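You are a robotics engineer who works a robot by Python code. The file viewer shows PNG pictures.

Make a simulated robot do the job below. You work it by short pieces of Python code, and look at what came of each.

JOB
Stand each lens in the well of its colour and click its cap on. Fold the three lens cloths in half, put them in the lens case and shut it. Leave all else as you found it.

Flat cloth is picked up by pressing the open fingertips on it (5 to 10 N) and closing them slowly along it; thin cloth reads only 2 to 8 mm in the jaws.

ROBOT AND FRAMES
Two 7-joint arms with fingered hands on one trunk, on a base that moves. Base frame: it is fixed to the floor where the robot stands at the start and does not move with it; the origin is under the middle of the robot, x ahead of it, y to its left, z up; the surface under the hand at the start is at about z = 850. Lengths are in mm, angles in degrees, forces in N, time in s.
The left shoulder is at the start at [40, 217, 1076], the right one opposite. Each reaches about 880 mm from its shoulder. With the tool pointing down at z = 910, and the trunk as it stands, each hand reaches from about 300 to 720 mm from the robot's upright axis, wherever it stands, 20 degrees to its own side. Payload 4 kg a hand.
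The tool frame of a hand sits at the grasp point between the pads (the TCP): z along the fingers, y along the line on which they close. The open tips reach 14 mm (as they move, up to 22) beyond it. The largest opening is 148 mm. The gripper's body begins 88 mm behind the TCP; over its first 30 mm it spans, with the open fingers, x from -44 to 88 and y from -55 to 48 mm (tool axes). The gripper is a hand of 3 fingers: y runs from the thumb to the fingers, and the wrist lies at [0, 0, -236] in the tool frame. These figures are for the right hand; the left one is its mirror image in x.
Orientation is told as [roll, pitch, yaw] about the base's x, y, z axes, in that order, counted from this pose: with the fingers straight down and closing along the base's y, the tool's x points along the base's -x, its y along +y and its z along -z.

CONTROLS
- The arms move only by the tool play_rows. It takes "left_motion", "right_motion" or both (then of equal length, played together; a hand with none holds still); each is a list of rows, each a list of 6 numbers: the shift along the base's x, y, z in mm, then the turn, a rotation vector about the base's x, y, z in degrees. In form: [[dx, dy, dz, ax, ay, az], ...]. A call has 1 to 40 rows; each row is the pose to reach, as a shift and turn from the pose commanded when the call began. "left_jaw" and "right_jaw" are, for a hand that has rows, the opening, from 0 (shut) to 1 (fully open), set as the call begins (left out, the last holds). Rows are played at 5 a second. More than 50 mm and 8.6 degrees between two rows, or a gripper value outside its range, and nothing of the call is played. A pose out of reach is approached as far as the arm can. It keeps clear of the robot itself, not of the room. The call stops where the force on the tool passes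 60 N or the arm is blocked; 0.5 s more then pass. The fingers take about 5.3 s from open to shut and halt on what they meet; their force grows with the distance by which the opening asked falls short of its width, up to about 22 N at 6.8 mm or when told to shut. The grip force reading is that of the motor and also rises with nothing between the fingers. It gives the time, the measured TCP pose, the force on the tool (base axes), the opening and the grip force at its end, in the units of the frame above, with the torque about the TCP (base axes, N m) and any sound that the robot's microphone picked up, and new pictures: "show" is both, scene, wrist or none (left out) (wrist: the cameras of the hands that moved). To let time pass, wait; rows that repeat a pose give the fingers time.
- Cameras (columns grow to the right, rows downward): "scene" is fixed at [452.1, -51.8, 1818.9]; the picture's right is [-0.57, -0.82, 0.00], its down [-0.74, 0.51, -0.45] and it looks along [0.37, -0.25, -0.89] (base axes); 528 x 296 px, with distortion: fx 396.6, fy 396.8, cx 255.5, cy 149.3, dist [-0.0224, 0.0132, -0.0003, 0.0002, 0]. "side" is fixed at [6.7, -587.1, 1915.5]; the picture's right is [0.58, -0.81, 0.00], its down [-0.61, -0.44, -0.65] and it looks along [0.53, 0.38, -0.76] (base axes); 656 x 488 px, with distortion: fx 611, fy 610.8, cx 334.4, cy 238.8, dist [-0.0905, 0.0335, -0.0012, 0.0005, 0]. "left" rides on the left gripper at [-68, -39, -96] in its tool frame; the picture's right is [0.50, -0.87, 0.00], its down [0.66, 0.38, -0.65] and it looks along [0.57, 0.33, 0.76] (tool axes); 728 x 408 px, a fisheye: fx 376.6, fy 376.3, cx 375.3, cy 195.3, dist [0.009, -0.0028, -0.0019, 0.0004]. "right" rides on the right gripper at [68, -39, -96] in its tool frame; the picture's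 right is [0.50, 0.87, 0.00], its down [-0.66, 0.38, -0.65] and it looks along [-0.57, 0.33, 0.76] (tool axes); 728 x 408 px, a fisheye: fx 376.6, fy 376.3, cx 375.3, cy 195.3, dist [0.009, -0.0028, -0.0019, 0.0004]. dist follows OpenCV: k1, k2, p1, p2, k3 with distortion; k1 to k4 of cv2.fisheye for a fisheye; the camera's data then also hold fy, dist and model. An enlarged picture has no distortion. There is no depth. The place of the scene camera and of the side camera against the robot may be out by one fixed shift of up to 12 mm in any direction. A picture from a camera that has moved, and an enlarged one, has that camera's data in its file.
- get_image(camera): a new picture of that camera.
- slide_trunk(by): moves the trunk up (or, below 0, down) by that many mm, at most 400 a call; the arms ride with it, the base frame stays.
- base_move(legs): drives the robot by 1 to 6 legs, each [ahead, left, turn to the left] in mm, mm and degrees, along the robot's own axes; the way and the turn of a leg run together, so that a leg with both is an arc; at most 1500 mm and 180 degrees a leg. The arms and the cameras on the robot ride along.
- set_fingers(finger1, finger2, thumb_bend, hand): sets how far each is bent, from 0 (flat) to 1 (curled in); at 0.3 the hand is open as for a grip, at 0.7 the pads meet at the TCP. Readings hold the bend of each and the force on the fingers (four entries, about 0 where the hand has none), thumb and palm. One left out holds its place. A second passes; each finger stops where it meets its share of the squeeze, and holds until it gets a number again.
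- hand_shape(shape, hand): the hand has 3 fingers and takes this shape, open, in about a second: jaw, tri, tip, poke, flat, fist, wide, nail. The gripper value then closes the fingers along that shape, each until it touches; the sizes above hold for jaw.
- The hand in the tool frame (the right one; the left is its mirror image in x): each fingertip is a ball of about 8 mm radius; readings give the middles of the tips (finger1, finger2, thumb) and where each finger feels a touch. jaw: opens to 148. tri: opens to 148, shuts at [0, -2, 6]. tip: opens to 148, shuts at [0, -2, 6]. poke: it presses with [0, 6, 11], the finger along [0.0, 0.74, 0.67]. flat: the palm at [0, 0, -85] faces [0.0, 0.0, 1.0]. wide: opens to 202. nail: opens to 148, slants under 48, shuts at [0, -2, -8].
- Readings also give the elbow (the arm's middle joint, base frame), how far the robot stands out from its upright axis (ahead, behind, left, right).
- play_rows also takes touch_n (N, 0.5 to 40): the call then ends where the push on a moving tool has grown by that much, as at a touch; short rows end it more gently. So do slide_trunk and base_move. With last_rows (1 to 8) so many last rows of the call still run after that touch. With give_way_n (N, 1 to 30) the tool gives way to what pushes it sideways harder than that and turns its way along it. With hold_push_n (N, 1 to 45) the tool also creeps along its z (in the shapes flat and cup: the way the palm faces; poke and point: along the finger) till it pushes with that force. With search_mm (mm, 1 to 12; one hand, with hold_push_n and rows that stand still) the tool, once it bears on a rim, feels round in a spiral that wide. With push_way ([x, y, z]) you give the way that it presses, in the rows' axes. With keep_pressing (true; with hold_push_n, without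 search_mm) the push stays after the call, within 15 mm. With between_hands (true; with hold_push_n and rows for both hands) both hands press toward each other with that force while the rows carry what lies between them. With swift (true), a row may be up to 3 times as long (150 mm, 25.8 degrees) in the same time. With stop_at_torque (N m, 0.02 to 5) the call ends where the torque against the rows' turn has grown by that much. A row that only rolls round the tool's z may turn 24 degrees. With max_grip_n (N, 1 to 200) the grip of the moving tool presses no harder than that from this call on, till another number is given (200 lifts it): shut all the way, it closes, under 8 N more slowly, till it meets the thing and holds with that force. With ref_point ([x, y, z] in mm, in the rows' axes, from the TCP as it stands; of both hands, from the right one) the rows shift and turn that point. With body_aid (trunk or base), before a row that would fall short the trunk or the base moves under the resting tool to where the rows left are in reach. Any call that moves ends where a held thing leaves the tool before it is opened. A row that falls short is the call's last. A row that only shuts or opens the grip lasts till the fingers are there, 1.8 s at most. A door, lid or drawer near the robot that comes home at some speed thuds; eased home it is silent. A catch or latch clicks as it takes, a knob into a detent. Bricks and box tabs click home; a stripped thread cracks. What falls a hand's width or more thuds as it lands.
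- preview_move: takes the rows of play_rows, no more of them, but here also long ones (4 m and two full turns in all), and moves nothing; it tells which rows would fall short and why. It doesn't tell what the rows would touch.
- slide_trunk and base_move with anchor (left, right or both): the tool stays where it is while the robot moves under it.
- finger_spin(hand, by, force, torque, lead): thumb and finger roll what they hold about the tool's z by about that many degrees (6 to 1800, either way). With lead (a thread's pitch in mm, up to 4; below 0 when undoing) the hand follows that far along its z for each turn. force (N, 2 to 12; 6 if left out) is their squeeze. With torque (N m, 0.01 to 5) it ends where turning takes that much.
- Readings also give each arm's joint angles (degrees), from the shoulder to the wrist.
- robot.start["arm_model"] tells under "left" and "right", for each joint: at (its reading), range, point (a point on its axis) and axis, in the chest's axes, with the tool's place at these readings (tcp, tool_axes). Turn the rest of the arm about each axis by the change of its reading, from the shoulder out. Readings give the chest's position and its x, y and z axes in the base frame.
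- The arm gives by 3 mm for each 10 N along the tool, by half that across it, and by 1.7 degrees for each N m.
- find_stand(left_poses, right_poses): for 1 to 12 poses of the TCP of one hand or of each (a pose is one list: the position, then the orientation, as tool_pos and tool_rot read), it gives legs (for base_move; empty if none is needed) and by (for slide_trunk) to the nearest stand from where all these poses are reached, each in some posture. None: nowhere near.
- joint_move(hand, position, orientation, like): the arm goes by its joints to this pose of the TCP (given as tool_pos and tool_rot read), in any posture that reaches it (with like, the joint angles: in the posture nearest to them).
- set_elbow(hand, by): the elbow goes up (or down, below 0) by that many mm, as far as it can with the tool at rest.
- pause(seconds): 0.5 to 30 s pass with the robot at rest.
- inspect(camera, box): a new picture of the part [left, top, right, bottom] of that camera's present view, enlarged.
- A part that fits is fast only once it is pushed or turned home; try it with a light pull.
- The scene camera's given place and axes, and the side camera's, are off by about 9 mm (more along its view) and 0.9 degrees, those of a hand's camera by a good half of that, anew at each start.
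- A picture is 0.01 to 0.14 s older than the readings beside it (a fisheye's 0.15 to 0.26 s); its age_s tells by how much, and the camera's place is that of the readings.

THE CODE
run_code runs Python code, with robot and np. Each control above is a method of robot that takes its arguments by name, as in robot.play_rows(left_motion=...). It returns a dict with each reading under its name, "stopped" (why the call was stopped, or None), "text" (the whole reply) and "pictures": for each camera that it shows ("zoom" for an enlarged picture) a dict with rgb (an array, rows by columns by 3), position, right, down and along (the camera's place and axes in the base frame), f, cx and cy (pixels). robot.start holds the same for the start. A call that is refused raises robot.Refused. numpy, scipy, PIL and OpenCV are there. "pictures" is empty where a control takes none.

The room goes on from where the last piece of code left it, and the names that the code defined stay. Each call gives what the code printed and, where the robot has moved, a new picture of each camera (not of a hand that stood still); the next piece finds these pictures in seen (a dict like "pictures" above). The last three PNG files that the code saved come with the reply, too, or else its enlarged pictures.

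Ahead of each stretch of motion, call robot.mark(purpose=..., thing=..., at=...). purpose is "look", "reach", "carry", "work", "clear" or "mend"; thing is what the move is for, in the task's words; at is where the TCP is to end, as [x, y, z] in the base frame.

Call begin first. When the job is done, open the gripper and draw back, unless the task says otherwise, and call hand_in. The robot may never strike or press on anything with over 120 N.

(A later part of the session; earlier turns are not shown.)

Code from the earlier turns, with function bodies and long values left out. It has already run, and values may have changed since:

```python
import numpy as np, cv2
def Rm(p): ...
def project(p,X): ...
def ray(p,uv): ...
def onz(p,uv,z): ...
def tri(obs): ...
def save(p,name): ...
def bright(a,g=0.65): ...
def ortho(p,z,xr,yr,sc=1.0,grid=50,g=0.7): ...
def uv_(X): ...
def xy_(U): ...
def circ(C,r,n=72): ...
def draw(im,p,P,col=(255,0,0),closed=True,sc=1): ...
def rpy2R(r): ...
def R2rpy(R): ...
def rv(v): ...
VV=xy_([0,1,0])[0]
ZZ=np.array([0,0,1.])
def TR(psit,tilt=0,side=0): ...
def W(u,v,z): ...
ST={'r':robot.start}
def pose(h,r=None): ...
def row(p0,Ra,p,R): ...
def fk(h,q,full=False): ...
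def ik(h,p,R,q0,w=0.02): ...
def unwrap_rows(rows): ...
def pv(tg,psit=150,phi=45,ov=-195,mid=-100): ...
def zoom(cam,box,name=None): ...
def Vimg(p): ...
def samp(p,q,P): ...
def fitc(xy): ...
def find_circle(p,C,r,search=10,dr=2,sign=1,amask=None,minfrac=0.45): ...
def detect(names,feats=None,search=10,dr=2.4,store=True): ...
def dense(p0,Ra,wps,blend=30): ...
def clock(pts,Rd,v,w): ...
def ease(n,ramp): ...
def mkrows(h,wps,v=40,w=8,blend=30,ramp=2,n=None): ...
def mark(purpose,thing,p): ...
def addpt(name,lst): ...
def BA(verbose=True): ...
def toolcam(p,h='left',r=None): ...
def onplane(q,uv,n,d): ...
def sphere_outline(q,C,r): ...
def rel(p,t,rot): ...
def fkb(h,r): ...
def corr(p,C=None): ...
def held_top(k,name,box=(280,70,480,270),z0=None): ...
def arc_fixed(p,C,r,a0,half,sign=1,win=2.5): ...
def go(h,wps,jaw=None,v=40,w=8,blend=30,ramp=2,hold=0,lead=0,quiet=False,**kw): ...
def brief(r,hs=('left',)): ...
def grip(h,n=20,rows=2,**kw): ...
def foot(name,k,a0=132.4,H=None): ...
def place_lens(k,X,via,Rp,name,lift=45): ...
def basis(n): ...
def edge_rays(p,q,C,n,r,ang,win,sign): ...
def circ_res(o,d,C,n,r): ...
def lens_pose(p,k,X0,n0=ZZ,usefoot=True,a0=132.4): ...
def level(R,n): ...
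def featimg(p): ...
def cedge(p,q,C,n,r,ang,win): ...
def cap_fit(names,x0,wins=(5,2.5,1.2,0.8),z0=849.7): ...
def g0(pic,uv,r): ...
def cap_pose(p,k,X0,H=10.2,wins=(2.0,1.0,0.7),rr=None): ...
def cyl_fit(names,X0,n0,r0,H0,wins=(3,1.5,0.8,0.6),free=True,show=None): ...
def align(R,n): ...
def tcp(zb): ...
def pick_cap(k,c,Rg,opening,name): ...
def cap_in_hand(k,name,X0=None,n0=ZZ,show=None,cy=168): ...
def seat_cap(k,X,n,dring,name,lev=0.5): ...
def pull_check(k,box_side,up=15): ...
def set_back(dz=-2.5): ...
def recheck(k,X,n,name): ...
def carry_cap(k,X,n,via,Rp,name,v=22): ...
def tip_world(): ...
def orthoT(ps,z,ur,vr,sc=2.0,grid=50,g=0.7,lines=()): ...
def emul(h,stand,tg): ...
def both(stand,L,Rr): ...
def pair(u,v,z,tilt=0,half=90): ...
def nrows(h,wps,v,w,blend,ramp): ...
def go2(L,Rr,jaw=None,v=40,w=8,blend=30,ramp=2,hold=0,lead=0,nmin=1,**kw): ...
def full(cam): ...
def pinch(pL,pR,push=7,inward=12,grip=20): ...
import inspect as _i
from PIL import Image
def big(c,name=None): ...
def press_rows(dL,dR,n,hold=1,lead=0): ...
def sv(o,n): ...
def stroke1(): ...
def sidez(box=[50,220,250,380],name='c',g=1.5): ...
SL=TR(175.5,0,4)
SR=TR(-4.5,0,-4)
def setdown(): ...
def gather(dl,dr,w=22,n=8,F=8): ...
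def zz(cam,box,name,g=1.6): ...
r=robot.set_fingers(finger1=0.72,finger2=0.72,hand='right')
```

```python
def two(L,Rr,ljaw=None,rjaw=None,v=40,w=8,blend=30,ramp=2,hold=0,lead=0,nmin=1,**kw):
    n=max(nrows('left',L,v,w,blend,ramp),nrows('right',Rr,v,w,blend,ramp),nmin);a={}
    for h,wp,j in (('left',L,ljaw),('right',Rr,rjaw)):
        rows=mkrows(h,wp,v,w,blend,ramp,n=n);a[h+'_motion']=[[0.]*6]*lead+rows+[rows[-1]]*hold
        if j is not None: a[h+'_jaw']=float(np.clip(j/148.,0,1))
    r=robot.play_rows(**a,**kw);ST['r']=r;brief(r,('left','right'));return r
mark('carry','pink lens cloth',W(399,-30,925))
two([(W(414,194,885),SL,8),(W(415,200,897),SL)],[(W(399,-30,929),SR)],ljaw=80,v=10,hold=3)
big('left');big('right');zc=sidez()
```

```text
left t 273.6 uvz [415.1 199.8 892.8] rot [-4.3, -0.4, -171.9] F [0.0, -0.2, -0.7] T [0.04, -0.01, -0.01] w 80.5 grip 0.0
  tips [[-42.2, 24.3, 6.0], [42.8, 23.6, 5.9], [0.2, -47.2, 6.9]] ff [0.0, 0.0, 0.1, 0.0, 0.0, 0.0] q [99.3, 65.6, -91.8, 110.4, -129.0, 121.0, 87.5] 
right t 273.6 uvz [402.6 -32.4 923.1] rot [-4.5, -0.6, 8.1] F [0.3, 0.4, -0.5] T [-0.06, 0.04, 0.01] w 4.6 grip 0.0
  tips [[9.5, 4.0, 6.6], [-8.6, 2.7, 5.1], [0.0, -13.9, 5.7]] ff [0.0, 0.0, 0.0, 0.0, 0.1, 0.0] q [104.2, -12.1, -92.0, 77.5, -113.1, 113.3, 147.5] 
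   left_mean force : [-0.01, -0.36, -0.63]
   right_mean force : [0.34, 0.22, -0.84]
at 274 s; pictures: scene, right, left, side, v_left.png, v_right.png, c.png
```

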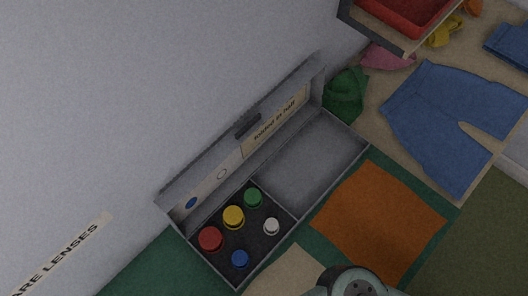

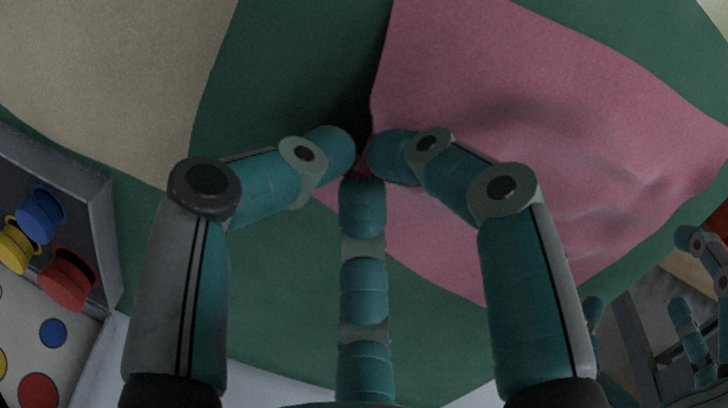

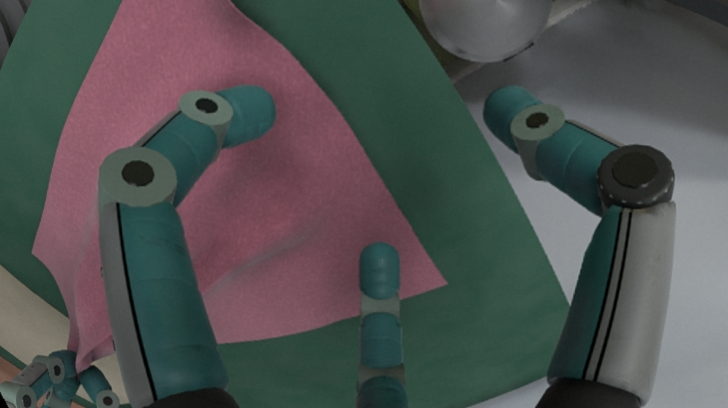

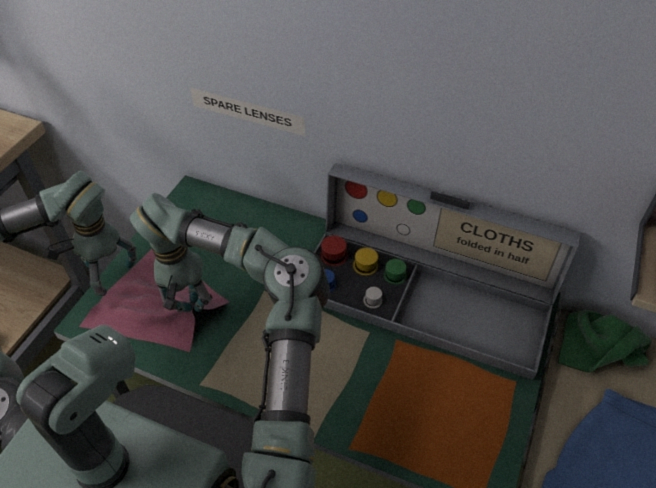

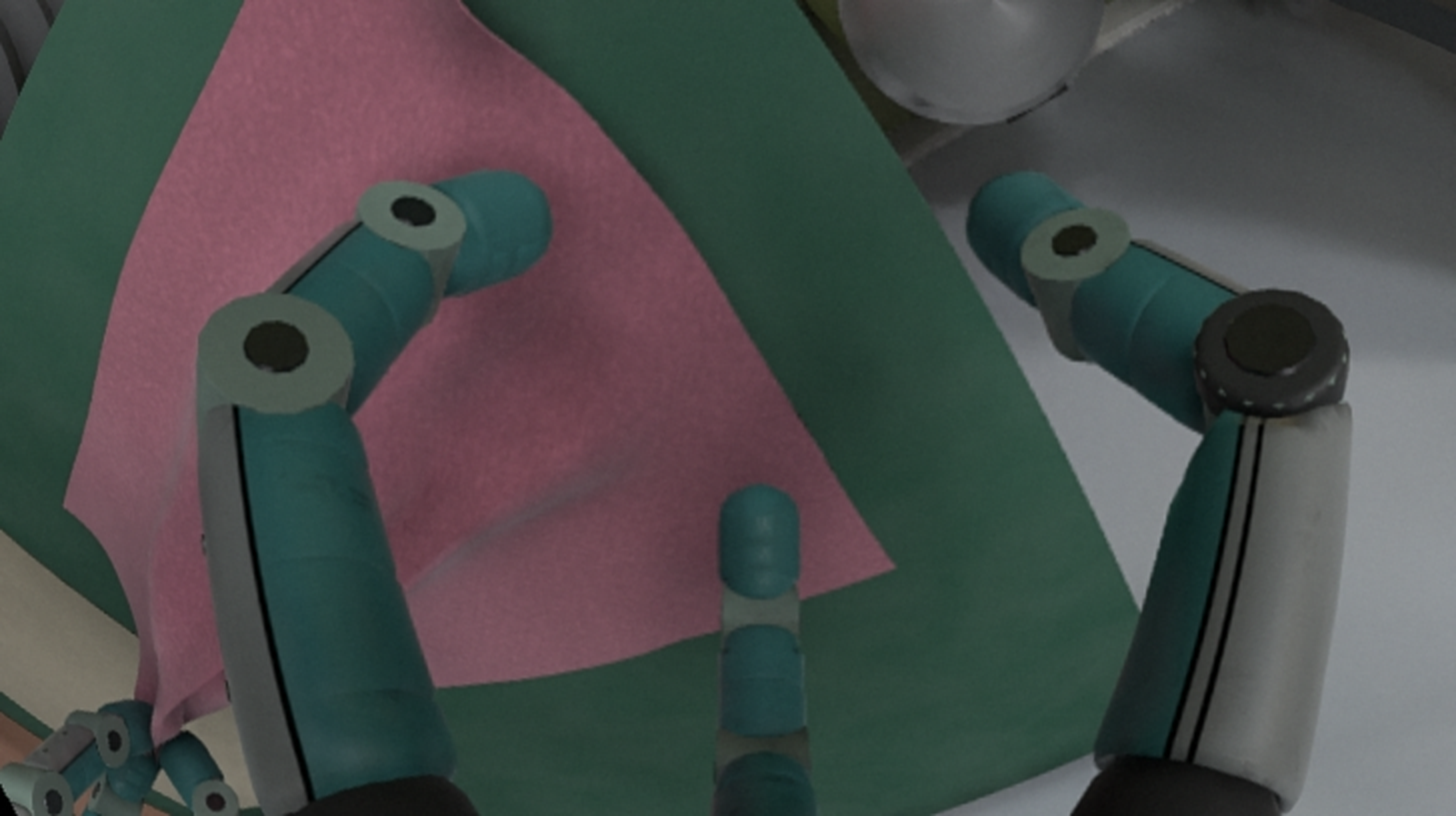

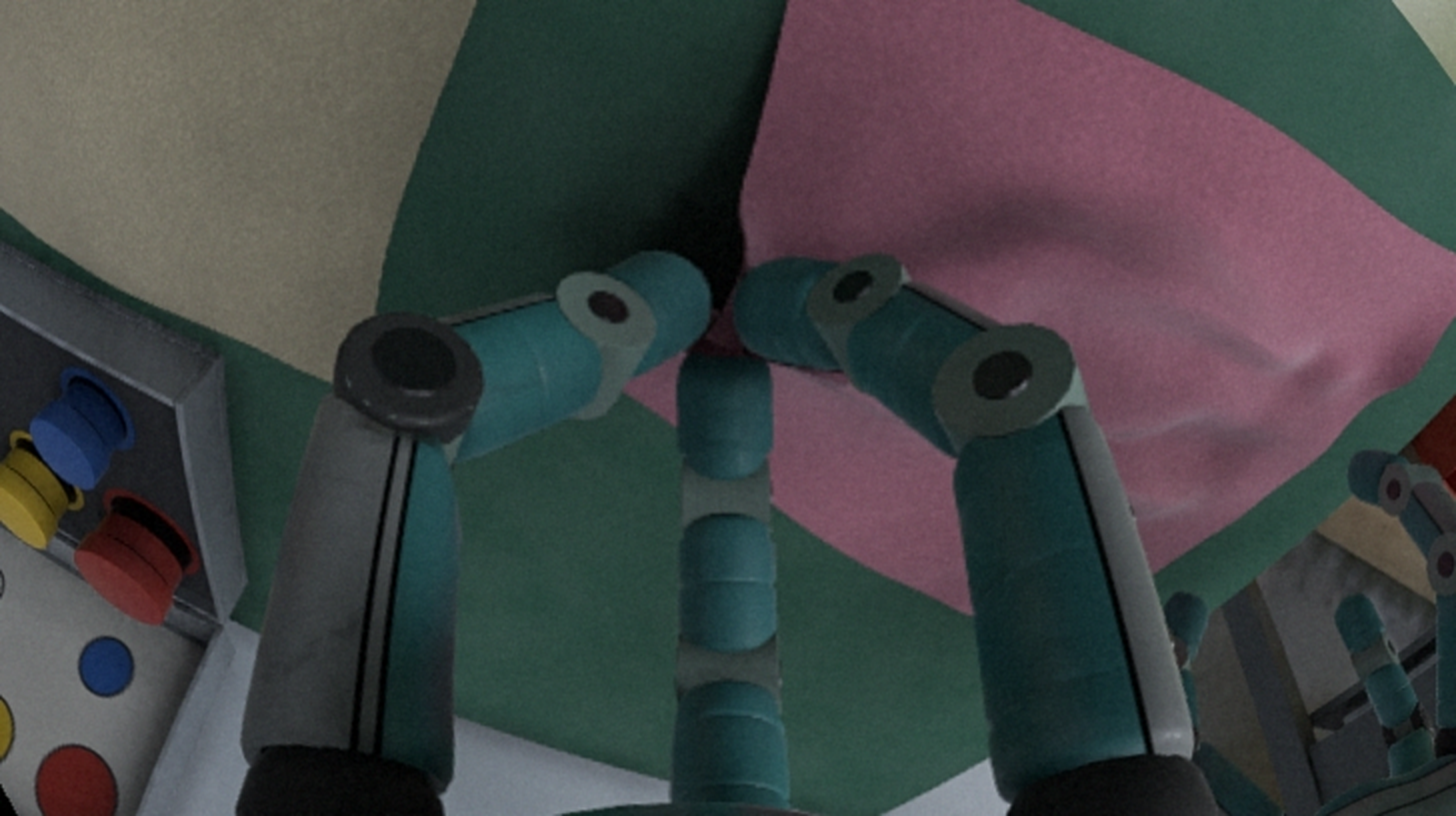

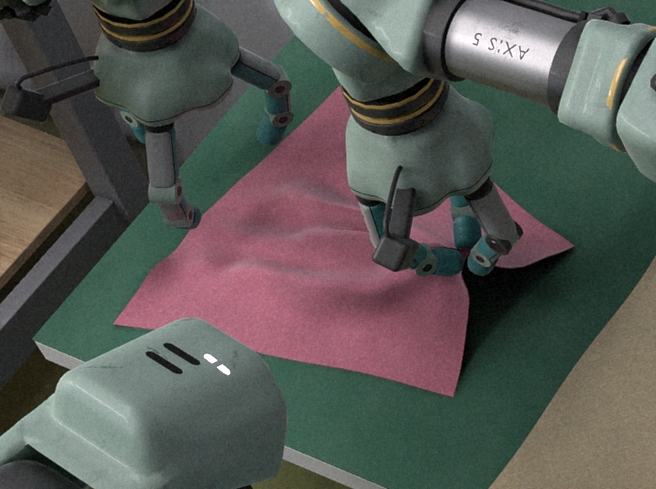

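```python
print('FL',uv_(onz(zc,(114,323),852))[0].round(1))
raw=full('left');pl=corr(raw)
for nm,px in dict(BL=(447.5,284),e1=(380,180),e2=(345,120),e3=(290,50)).items(): print(nm,uv_(onz(pl,px,852))[0].round(1))
sv(orthoT([full('left')],852,(250,560),(0,250),2.5,50),'a');sv(orthoT([full('right')],852,(250,560),(0,250),2.5,50),'b');sv(orthoT([zoom('side',[50,220,250,380])],852,(250,560),(0,250),2.5,50),'c')
```

```text
FL [291.  193.8 852. ]
BL [531.1 175.9 852. ]
e1 [438.7 187.  852. ]
e2 [403.9 192.8 852. ]
e3 [366.4 194.3 852. ]
at 274 s; pictures: a.png, b.png, c.png
```

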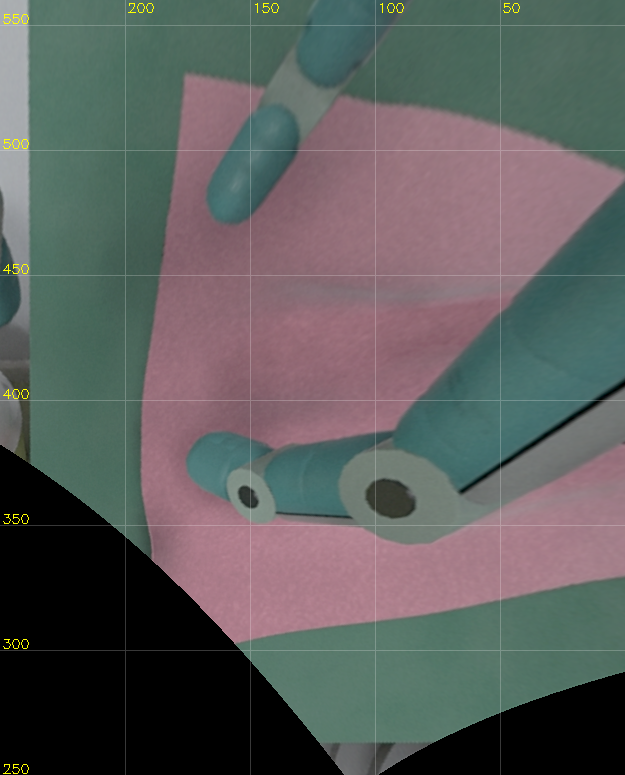

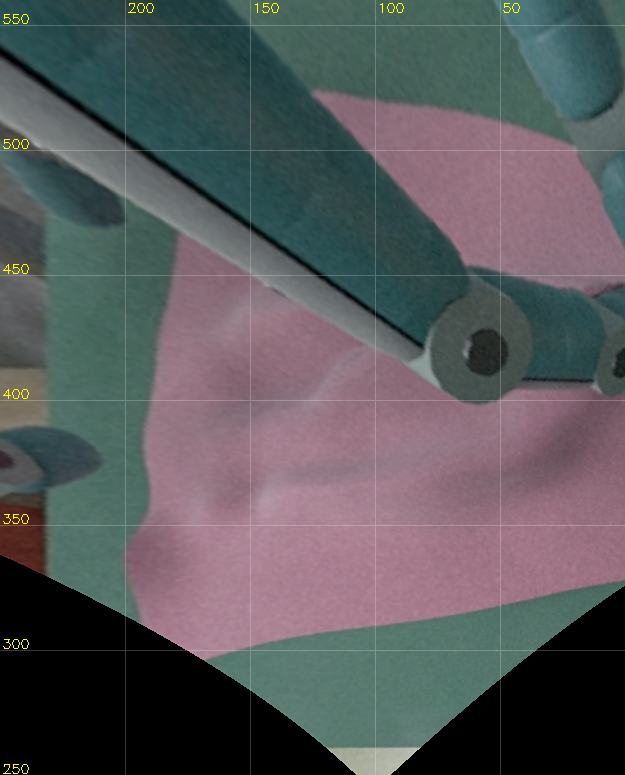

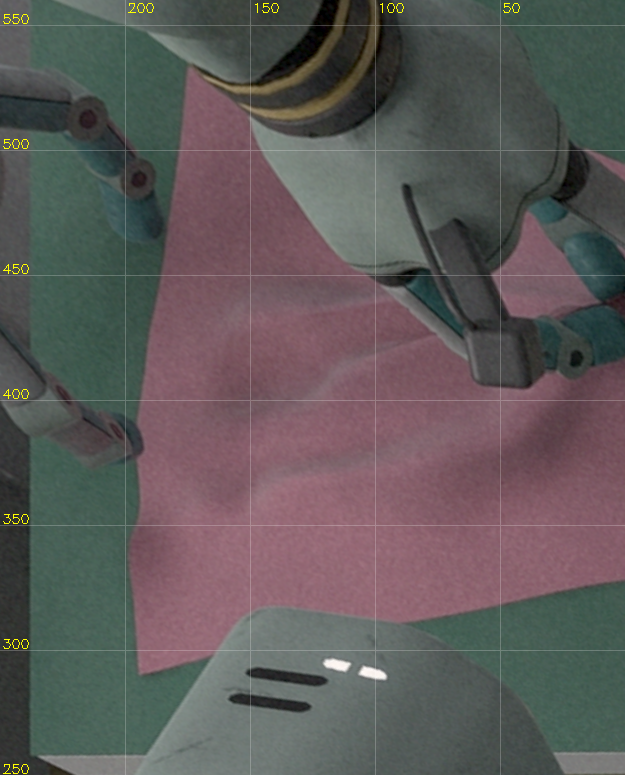

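```python
def lp():
    t=W(409.5,194,867.5)
    mark('reach','pink lens cloth',t)
    go('left',[(t+ZZ*8,SL,5),(t,SL)],jaw=84,v=12,quiet=True)
    r=robot.play_rows(left_motion=[[0]*6]*5,hold_push_n=9.5);ST['r']=r;brief(r,('left',))
    y=pose('left')[1][:,1].copy();y[2]=0;y/=np.linalg.norm(y)
    mark('work','pink lens cloth',pose('left')[0]+y*16)
    n=11
    r=robot.play_rows(left_motion=[list(y*16*min(1,(i+1)/n))+[0,0,0] for i in range(n+1)],left_jaw=24/148,hold_push_n=9.5);ST['r']=r;brief(r,('left',))
lp()
big('left');zz('right',[520,120,728,330],'b');zc=sidez()
```

```text
left t 276.4 uvz [409.9 194.  867. ] rot [-3.5, 0.1, -172.3] F [-0.6, -0.9, 8.9] T [-0.16, -0.13, 0.03] w 83.2 grip 0.1
  tips [[-43.7, 25.0, 6.1], [43.1, 24.8, 6.0], [1.1, -50.2, 6.7]] ff [0.2, 0.1, 0.0, 0.1, 0.0, 0.0] q [94.7, 66.5, -90.6, 112.6, -128.8, 116.4, 91.0] 
   left_mean force : [-0.64, -0.48, 7.24]
left t 279.4 uvz [408.4 178.8 862.4] rot [-4.0, -0.1, -172.2] F [-0.1, 2.2, 10.6] T [-0.06, -0.03, 0.01] w 17.8 grip 1.2
  tips [[-10.9, 6.7, 2.6], [12.9, 5.2, 2.4], [0.1, -9.6, 3.5]] ff [0.3, 0.0, 0.0, 0.1, 4.4, 0.0] q [93.7, 64.9, -90.3, 114.2, -129.3, 116.7, 94.2] [None, None, [0.7, -10.1, 13.1]]
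at 280 s; pictures: scene, left, side, v_left.png, b.png, c.png
```

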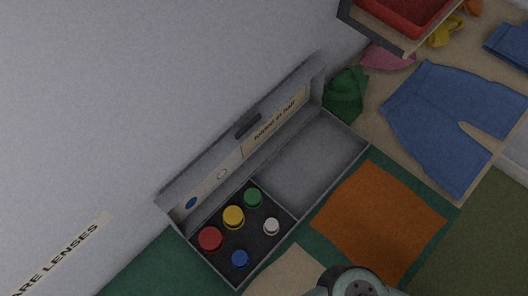

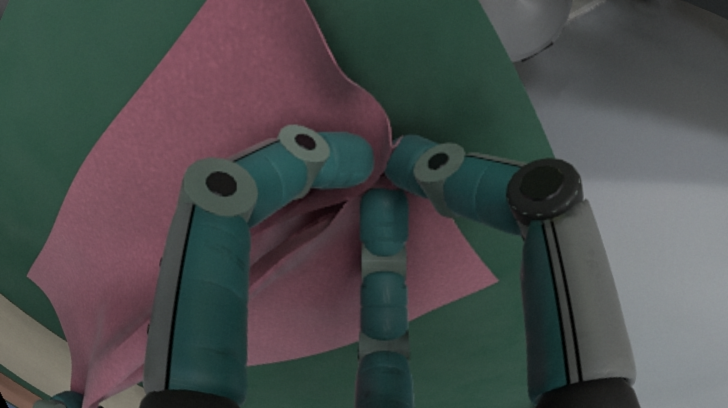

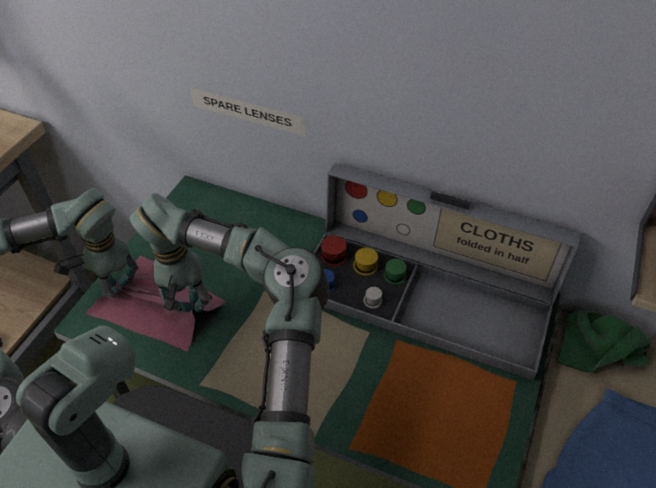

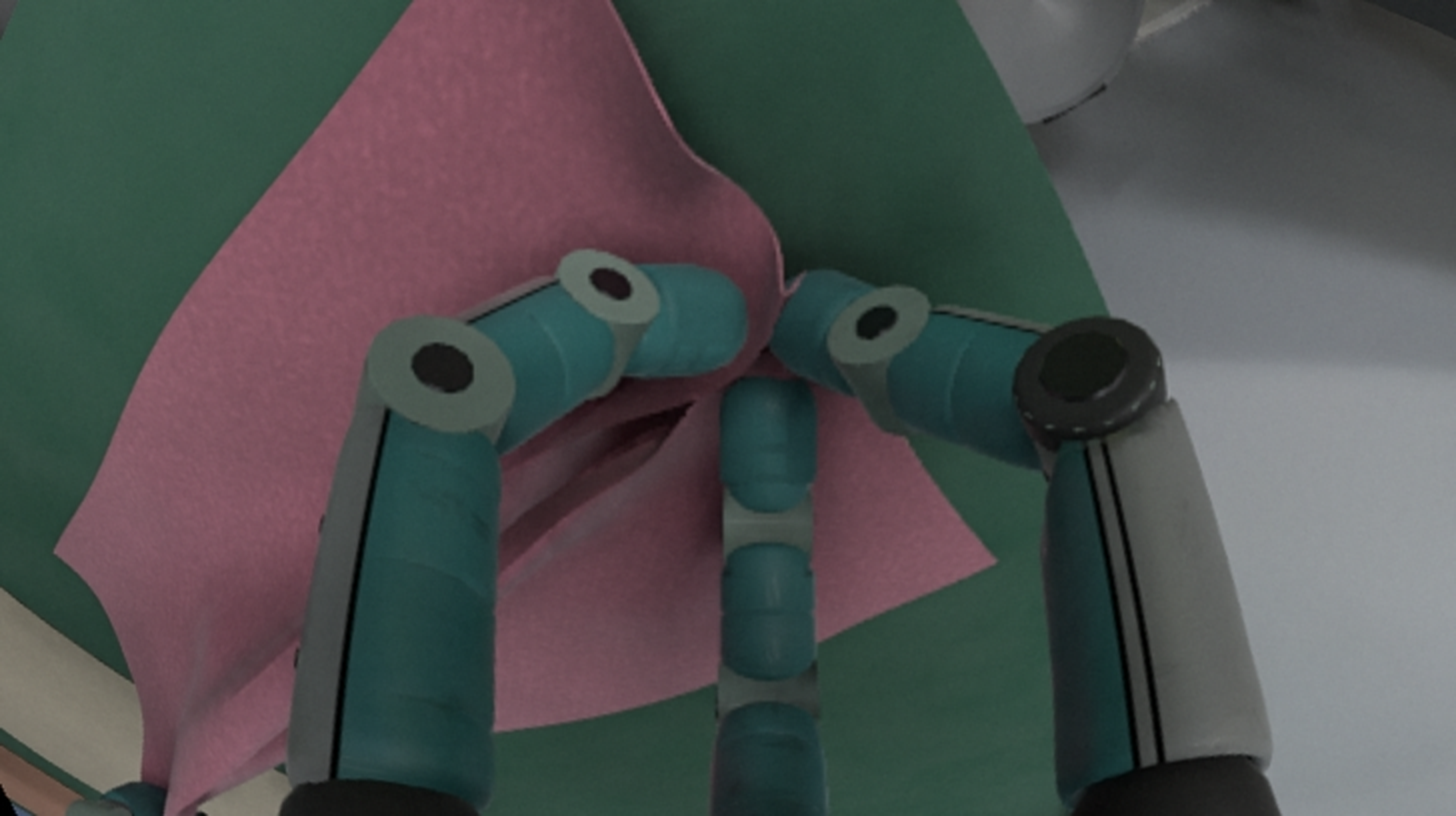

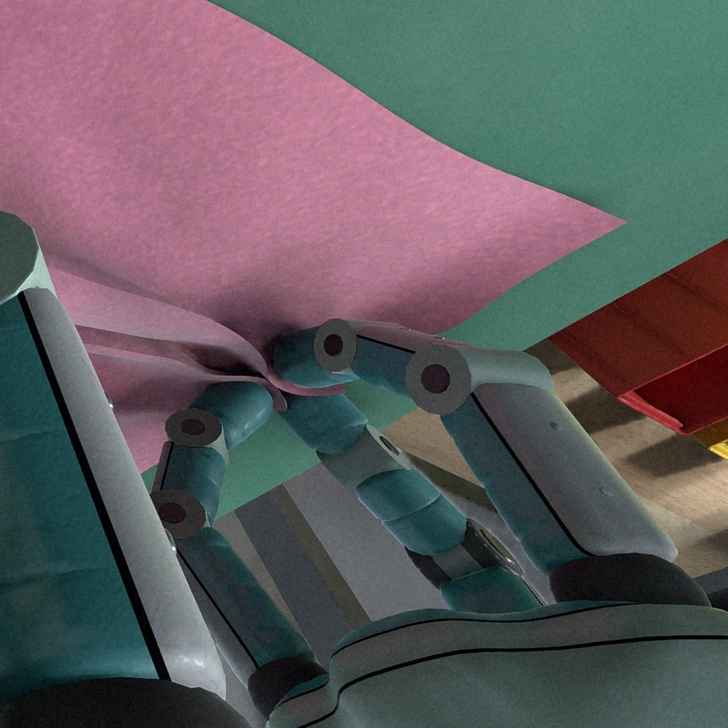

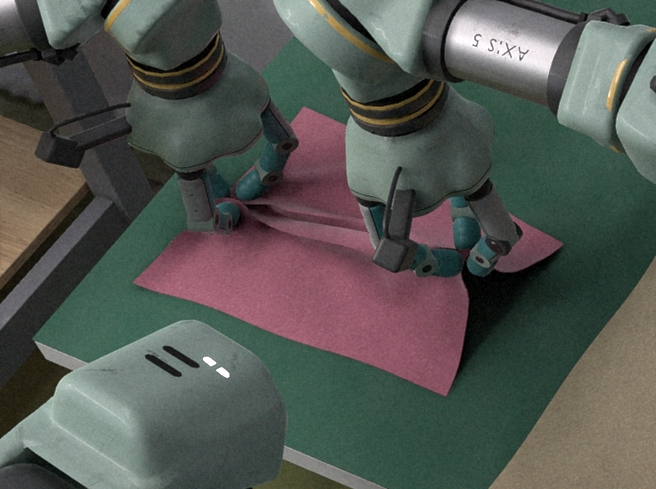

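```python
r=robot.set_fingers(finger1=0.725,finger2=0.725,hand='left');ST['r']=r;brief(r,('left',));print(r['left_bend'])
def tipmid(h):
    p,R=pose(h);t=np.array(ST['r'][h+'_fingertips']);return p+R@t[:2].mean(0)
print(uv_(tipmid('left'))[0],uv_(tipmid('right'))[0])
mark('work','pink lens cloth',W(408,180,930))
go('left',[(W(408,180,932),SL)],v=12,hold=2)
print(uv_(tipmid('left'))[0],uv_(tipmid('right'))[0])
big('left');big('right');zc=sidez()
```

```text
left t 280.7 uvz [408.1 177.5 864.1] rot [-3.8, -0.1, -172.3] F [-1.2, -1.3, 14.8] T [-0.01, -0.03, 0.0] w 4.0 grip 0.1
  tips [[-7.6, 4.2, 4.1], [11.1, 4.0, 3.7], [-0.1, -12.8, 5.0]] ff [1.2, 0.0, 0.0, 0.1, 0.1, 0.1] q [93.8, 64.8, -90.2, 114.1, -129.1, 116.7, 94.0] [[-3.8, 7.4, 12.6], None, None]
   left_mean force : [-0.33, -0.18, 12.23]
[0.7, 0.69, 0.67]
[409.55911708 173.53695187 859.9338033 ] [402.48360798 -30.21184029 917.9314154 ]
left t 283.1 uvz [408.6 181.1 925.9] rot [-4.1, -0.8, -171.8] F [-0.3, 0.3, -0.6] T [-0.07, -0.06, 0.01] w 3.8 grip 0.0
  tips [[-8.3, 4.3, 5.7], [8.4, 3.0, 5.8], [-0.3, -13.6, 5.0]] ff [0.0, 0.0, 0.0, 0.0, 0.0, 0.1] q [103.2, 63.7, -90.6, 111.7, -128.2, 127.0, 87.5] 
   left_mean force : [-0.24, 0.05, -0.4]
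[408.34616088 177.86141448 919.90363621] [403.06931332 -29.83952765 917.62608891]
at 283 s; pictures: scene, left, side, v_left.png, v_right.png, c.png
```

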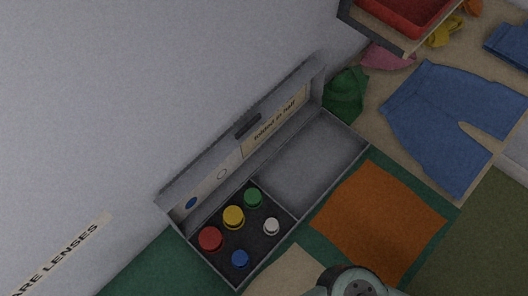

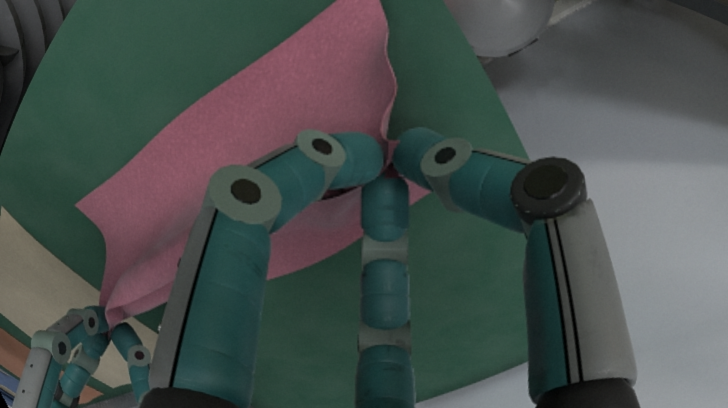

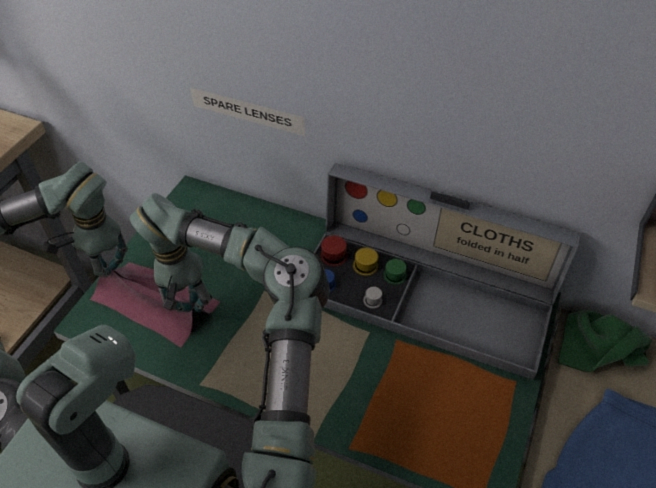

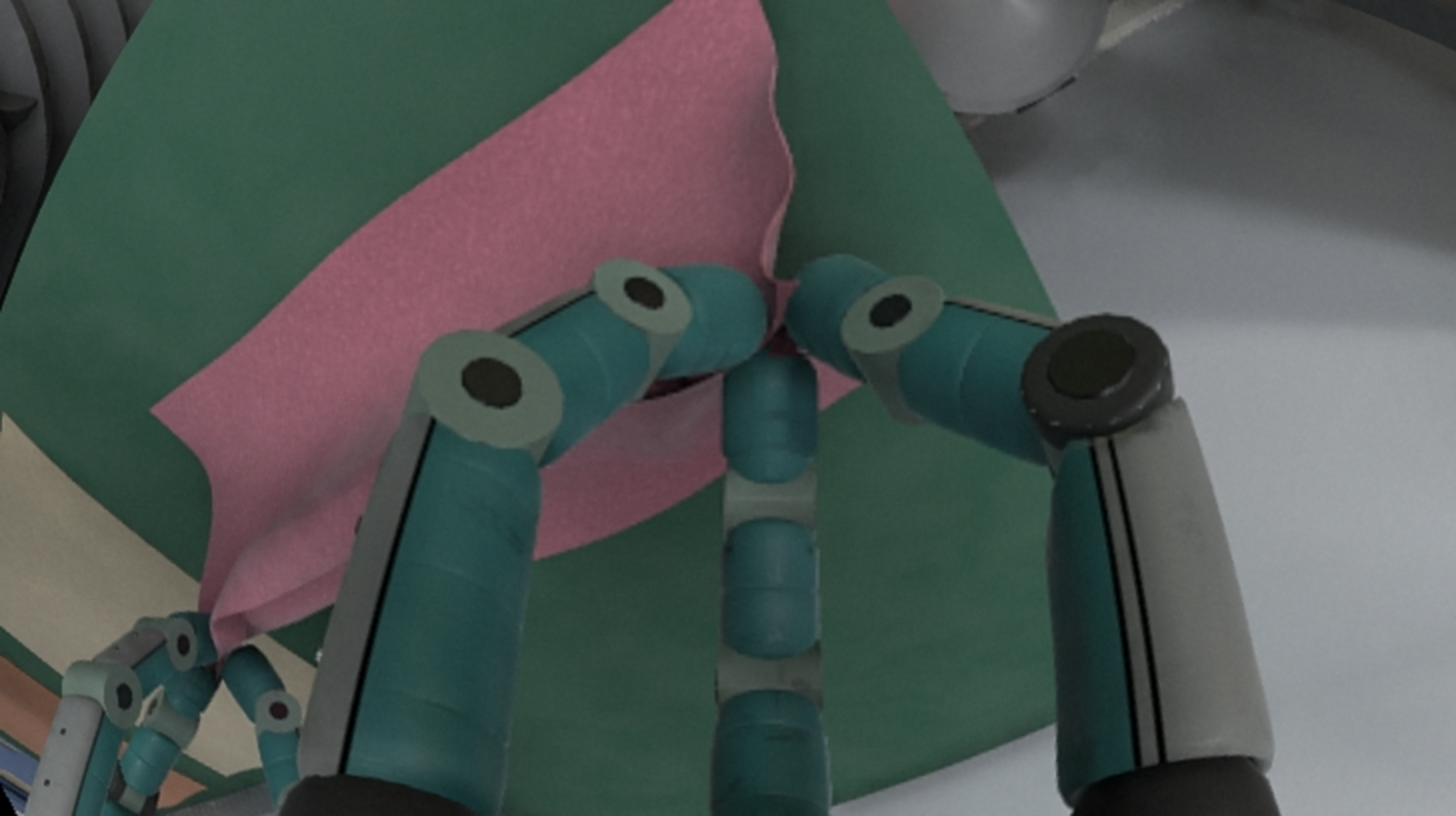

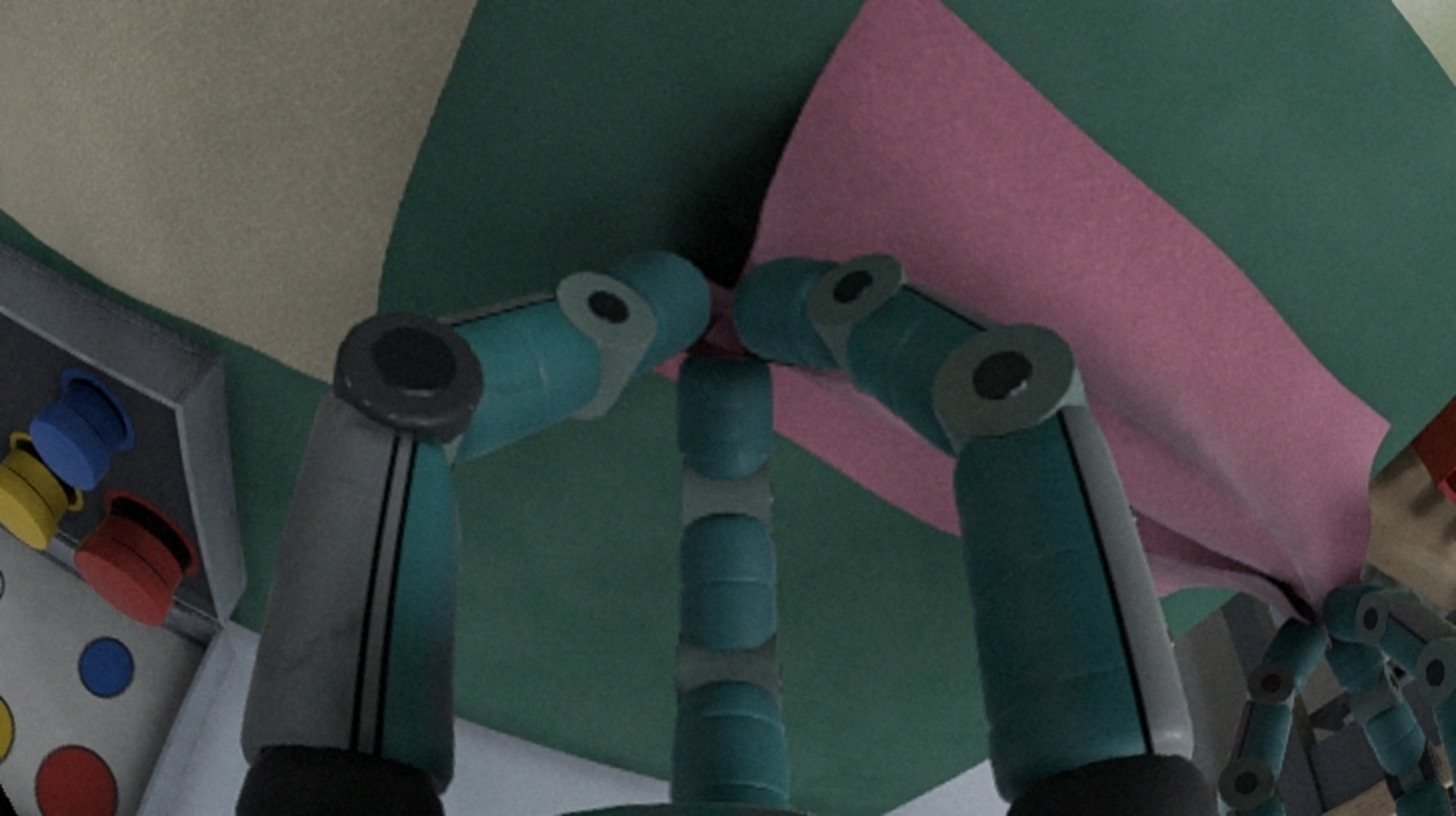

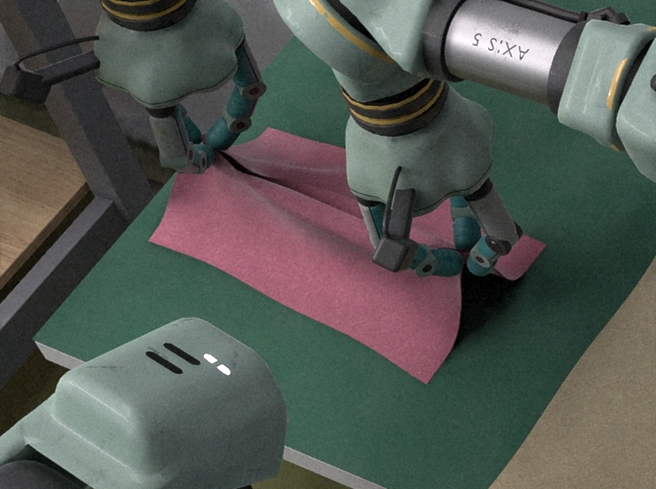

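```python
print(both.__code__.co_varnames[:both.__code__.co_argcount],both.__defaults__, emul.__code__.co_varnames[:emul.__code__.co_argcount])
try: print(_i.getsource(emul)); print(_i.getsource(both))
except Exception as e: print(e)
H=109.5
def pr2(u,v,z,tilt=0,half=None):
    half=half or H
    return (W(u,v+half,z),TR(180,tilt)),(W(u,v-half,z),TR(0,tilt))
def prev(Lw,Rw,v=30,w=8,blend=30,ramp=2):
    n=max(nrows('left',Lw,v,w,blend,ramp),nrows('right',Rw,v,w,blend,ramp))
    r=robot.preview_move(left_motion=mkrows('left',Lw,v,w,blend,ramp,n=n),right_motion=mkrows('right',Rw,v,w,blend,ramp,n=n));print(n,r['text'])
a1=pr2(408,70,1003);a2=pr2(440,-263,1003)
prev([a1[0],a2[0]],[a1[1],a2[1]])
```

```text
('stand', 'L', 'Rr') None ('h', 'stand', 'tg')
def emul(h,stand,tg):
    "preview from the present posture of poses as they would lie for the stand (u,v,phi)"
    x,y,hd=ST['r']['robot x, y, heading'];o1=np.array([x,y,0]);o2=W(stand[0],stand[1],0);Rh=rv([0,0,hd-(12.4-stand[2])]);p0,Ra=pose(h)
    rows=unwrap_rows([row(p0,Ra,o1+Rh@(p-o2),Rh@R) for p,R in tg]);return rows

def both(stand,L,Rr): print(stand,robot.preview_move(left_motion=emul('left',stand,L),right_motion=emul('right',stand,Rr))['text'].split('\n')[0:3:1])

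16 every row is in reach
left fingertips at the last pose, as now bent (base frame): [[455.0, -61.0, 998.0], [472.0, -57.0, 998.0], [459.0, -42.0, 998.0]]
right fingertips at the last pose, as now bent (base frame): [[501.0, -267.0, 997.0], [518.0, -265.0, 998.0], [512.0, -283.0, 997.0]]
at 283 s; pictures: scene, side
```

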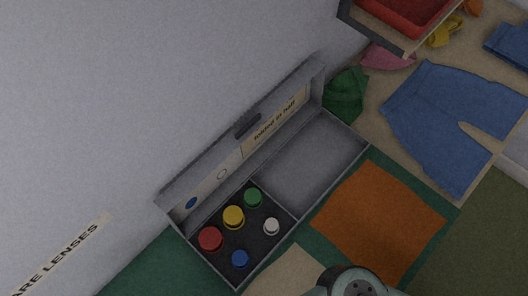

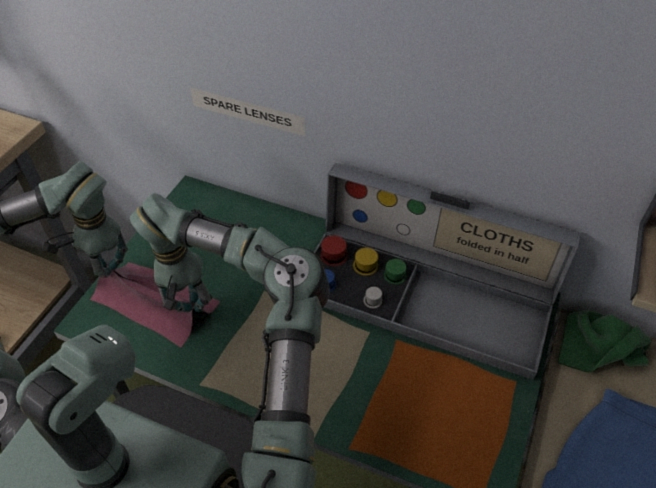

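```python
mark('carry','pink lens cloth',a2[0][0])
two([a1[0],a2[0]],[a1[1],a2[1]],v=26,blend=45,ramp=3,hold=2)
print(uv_(tipmid('left'))[0],uv_(tipmid('right'))[0])
big('left');big('right');zc=sidez([180,180,420,400])
```

```text
left t 288.3 uvz [ 439.5 -153.5 1003.9] rot [0.1, 0.4, -167.6] F [0.3, -0.4, -0.3] T [0.03, 0.04, 0.0] w 3.8 grip 0.1
  tips [[-8.3, 4.3, 5.7], [8.4, 3.0, 5.8], [-0.3, -13.6, 5.0]] ff [0.0, 0.0, 0.0, 0.0, 0.0, 0.0] q [103.0, 16.5, -76.9, 96.7, -124.2, 132.1, 123.7] 
right t 288.3 uvz [ 439.9 -372.3 1003. ] rot [-0.1, -0.1, 12.0] F [0.0, 0.5, -0.2] T [-0.08, -0.01, 0.0] w 4.3 grip 0.1
  tips [[8.0, 3.5, 5.2], [-8.8, 4.1, 4.8], [0.0, -13.9, 5.7]] ff [0.0, 0.0, 0.0, 0.1, 0.0, 0.0] q [115.1, 40.5, -94.1, 107.1, -108.5, 118.4, 118.9] 
   left_mean force : [-0.5, -0.04, -0.46]
   right_mean force : [-0.05, 0.93, -0.16]
[ 439.59021288 -157.11600974  998.15686824] [ 440.36211196 -368.46331115  997.99408112]
at 288 s; pictures: scene, right, left, side, v_left.png, v_right.png, c.png
```

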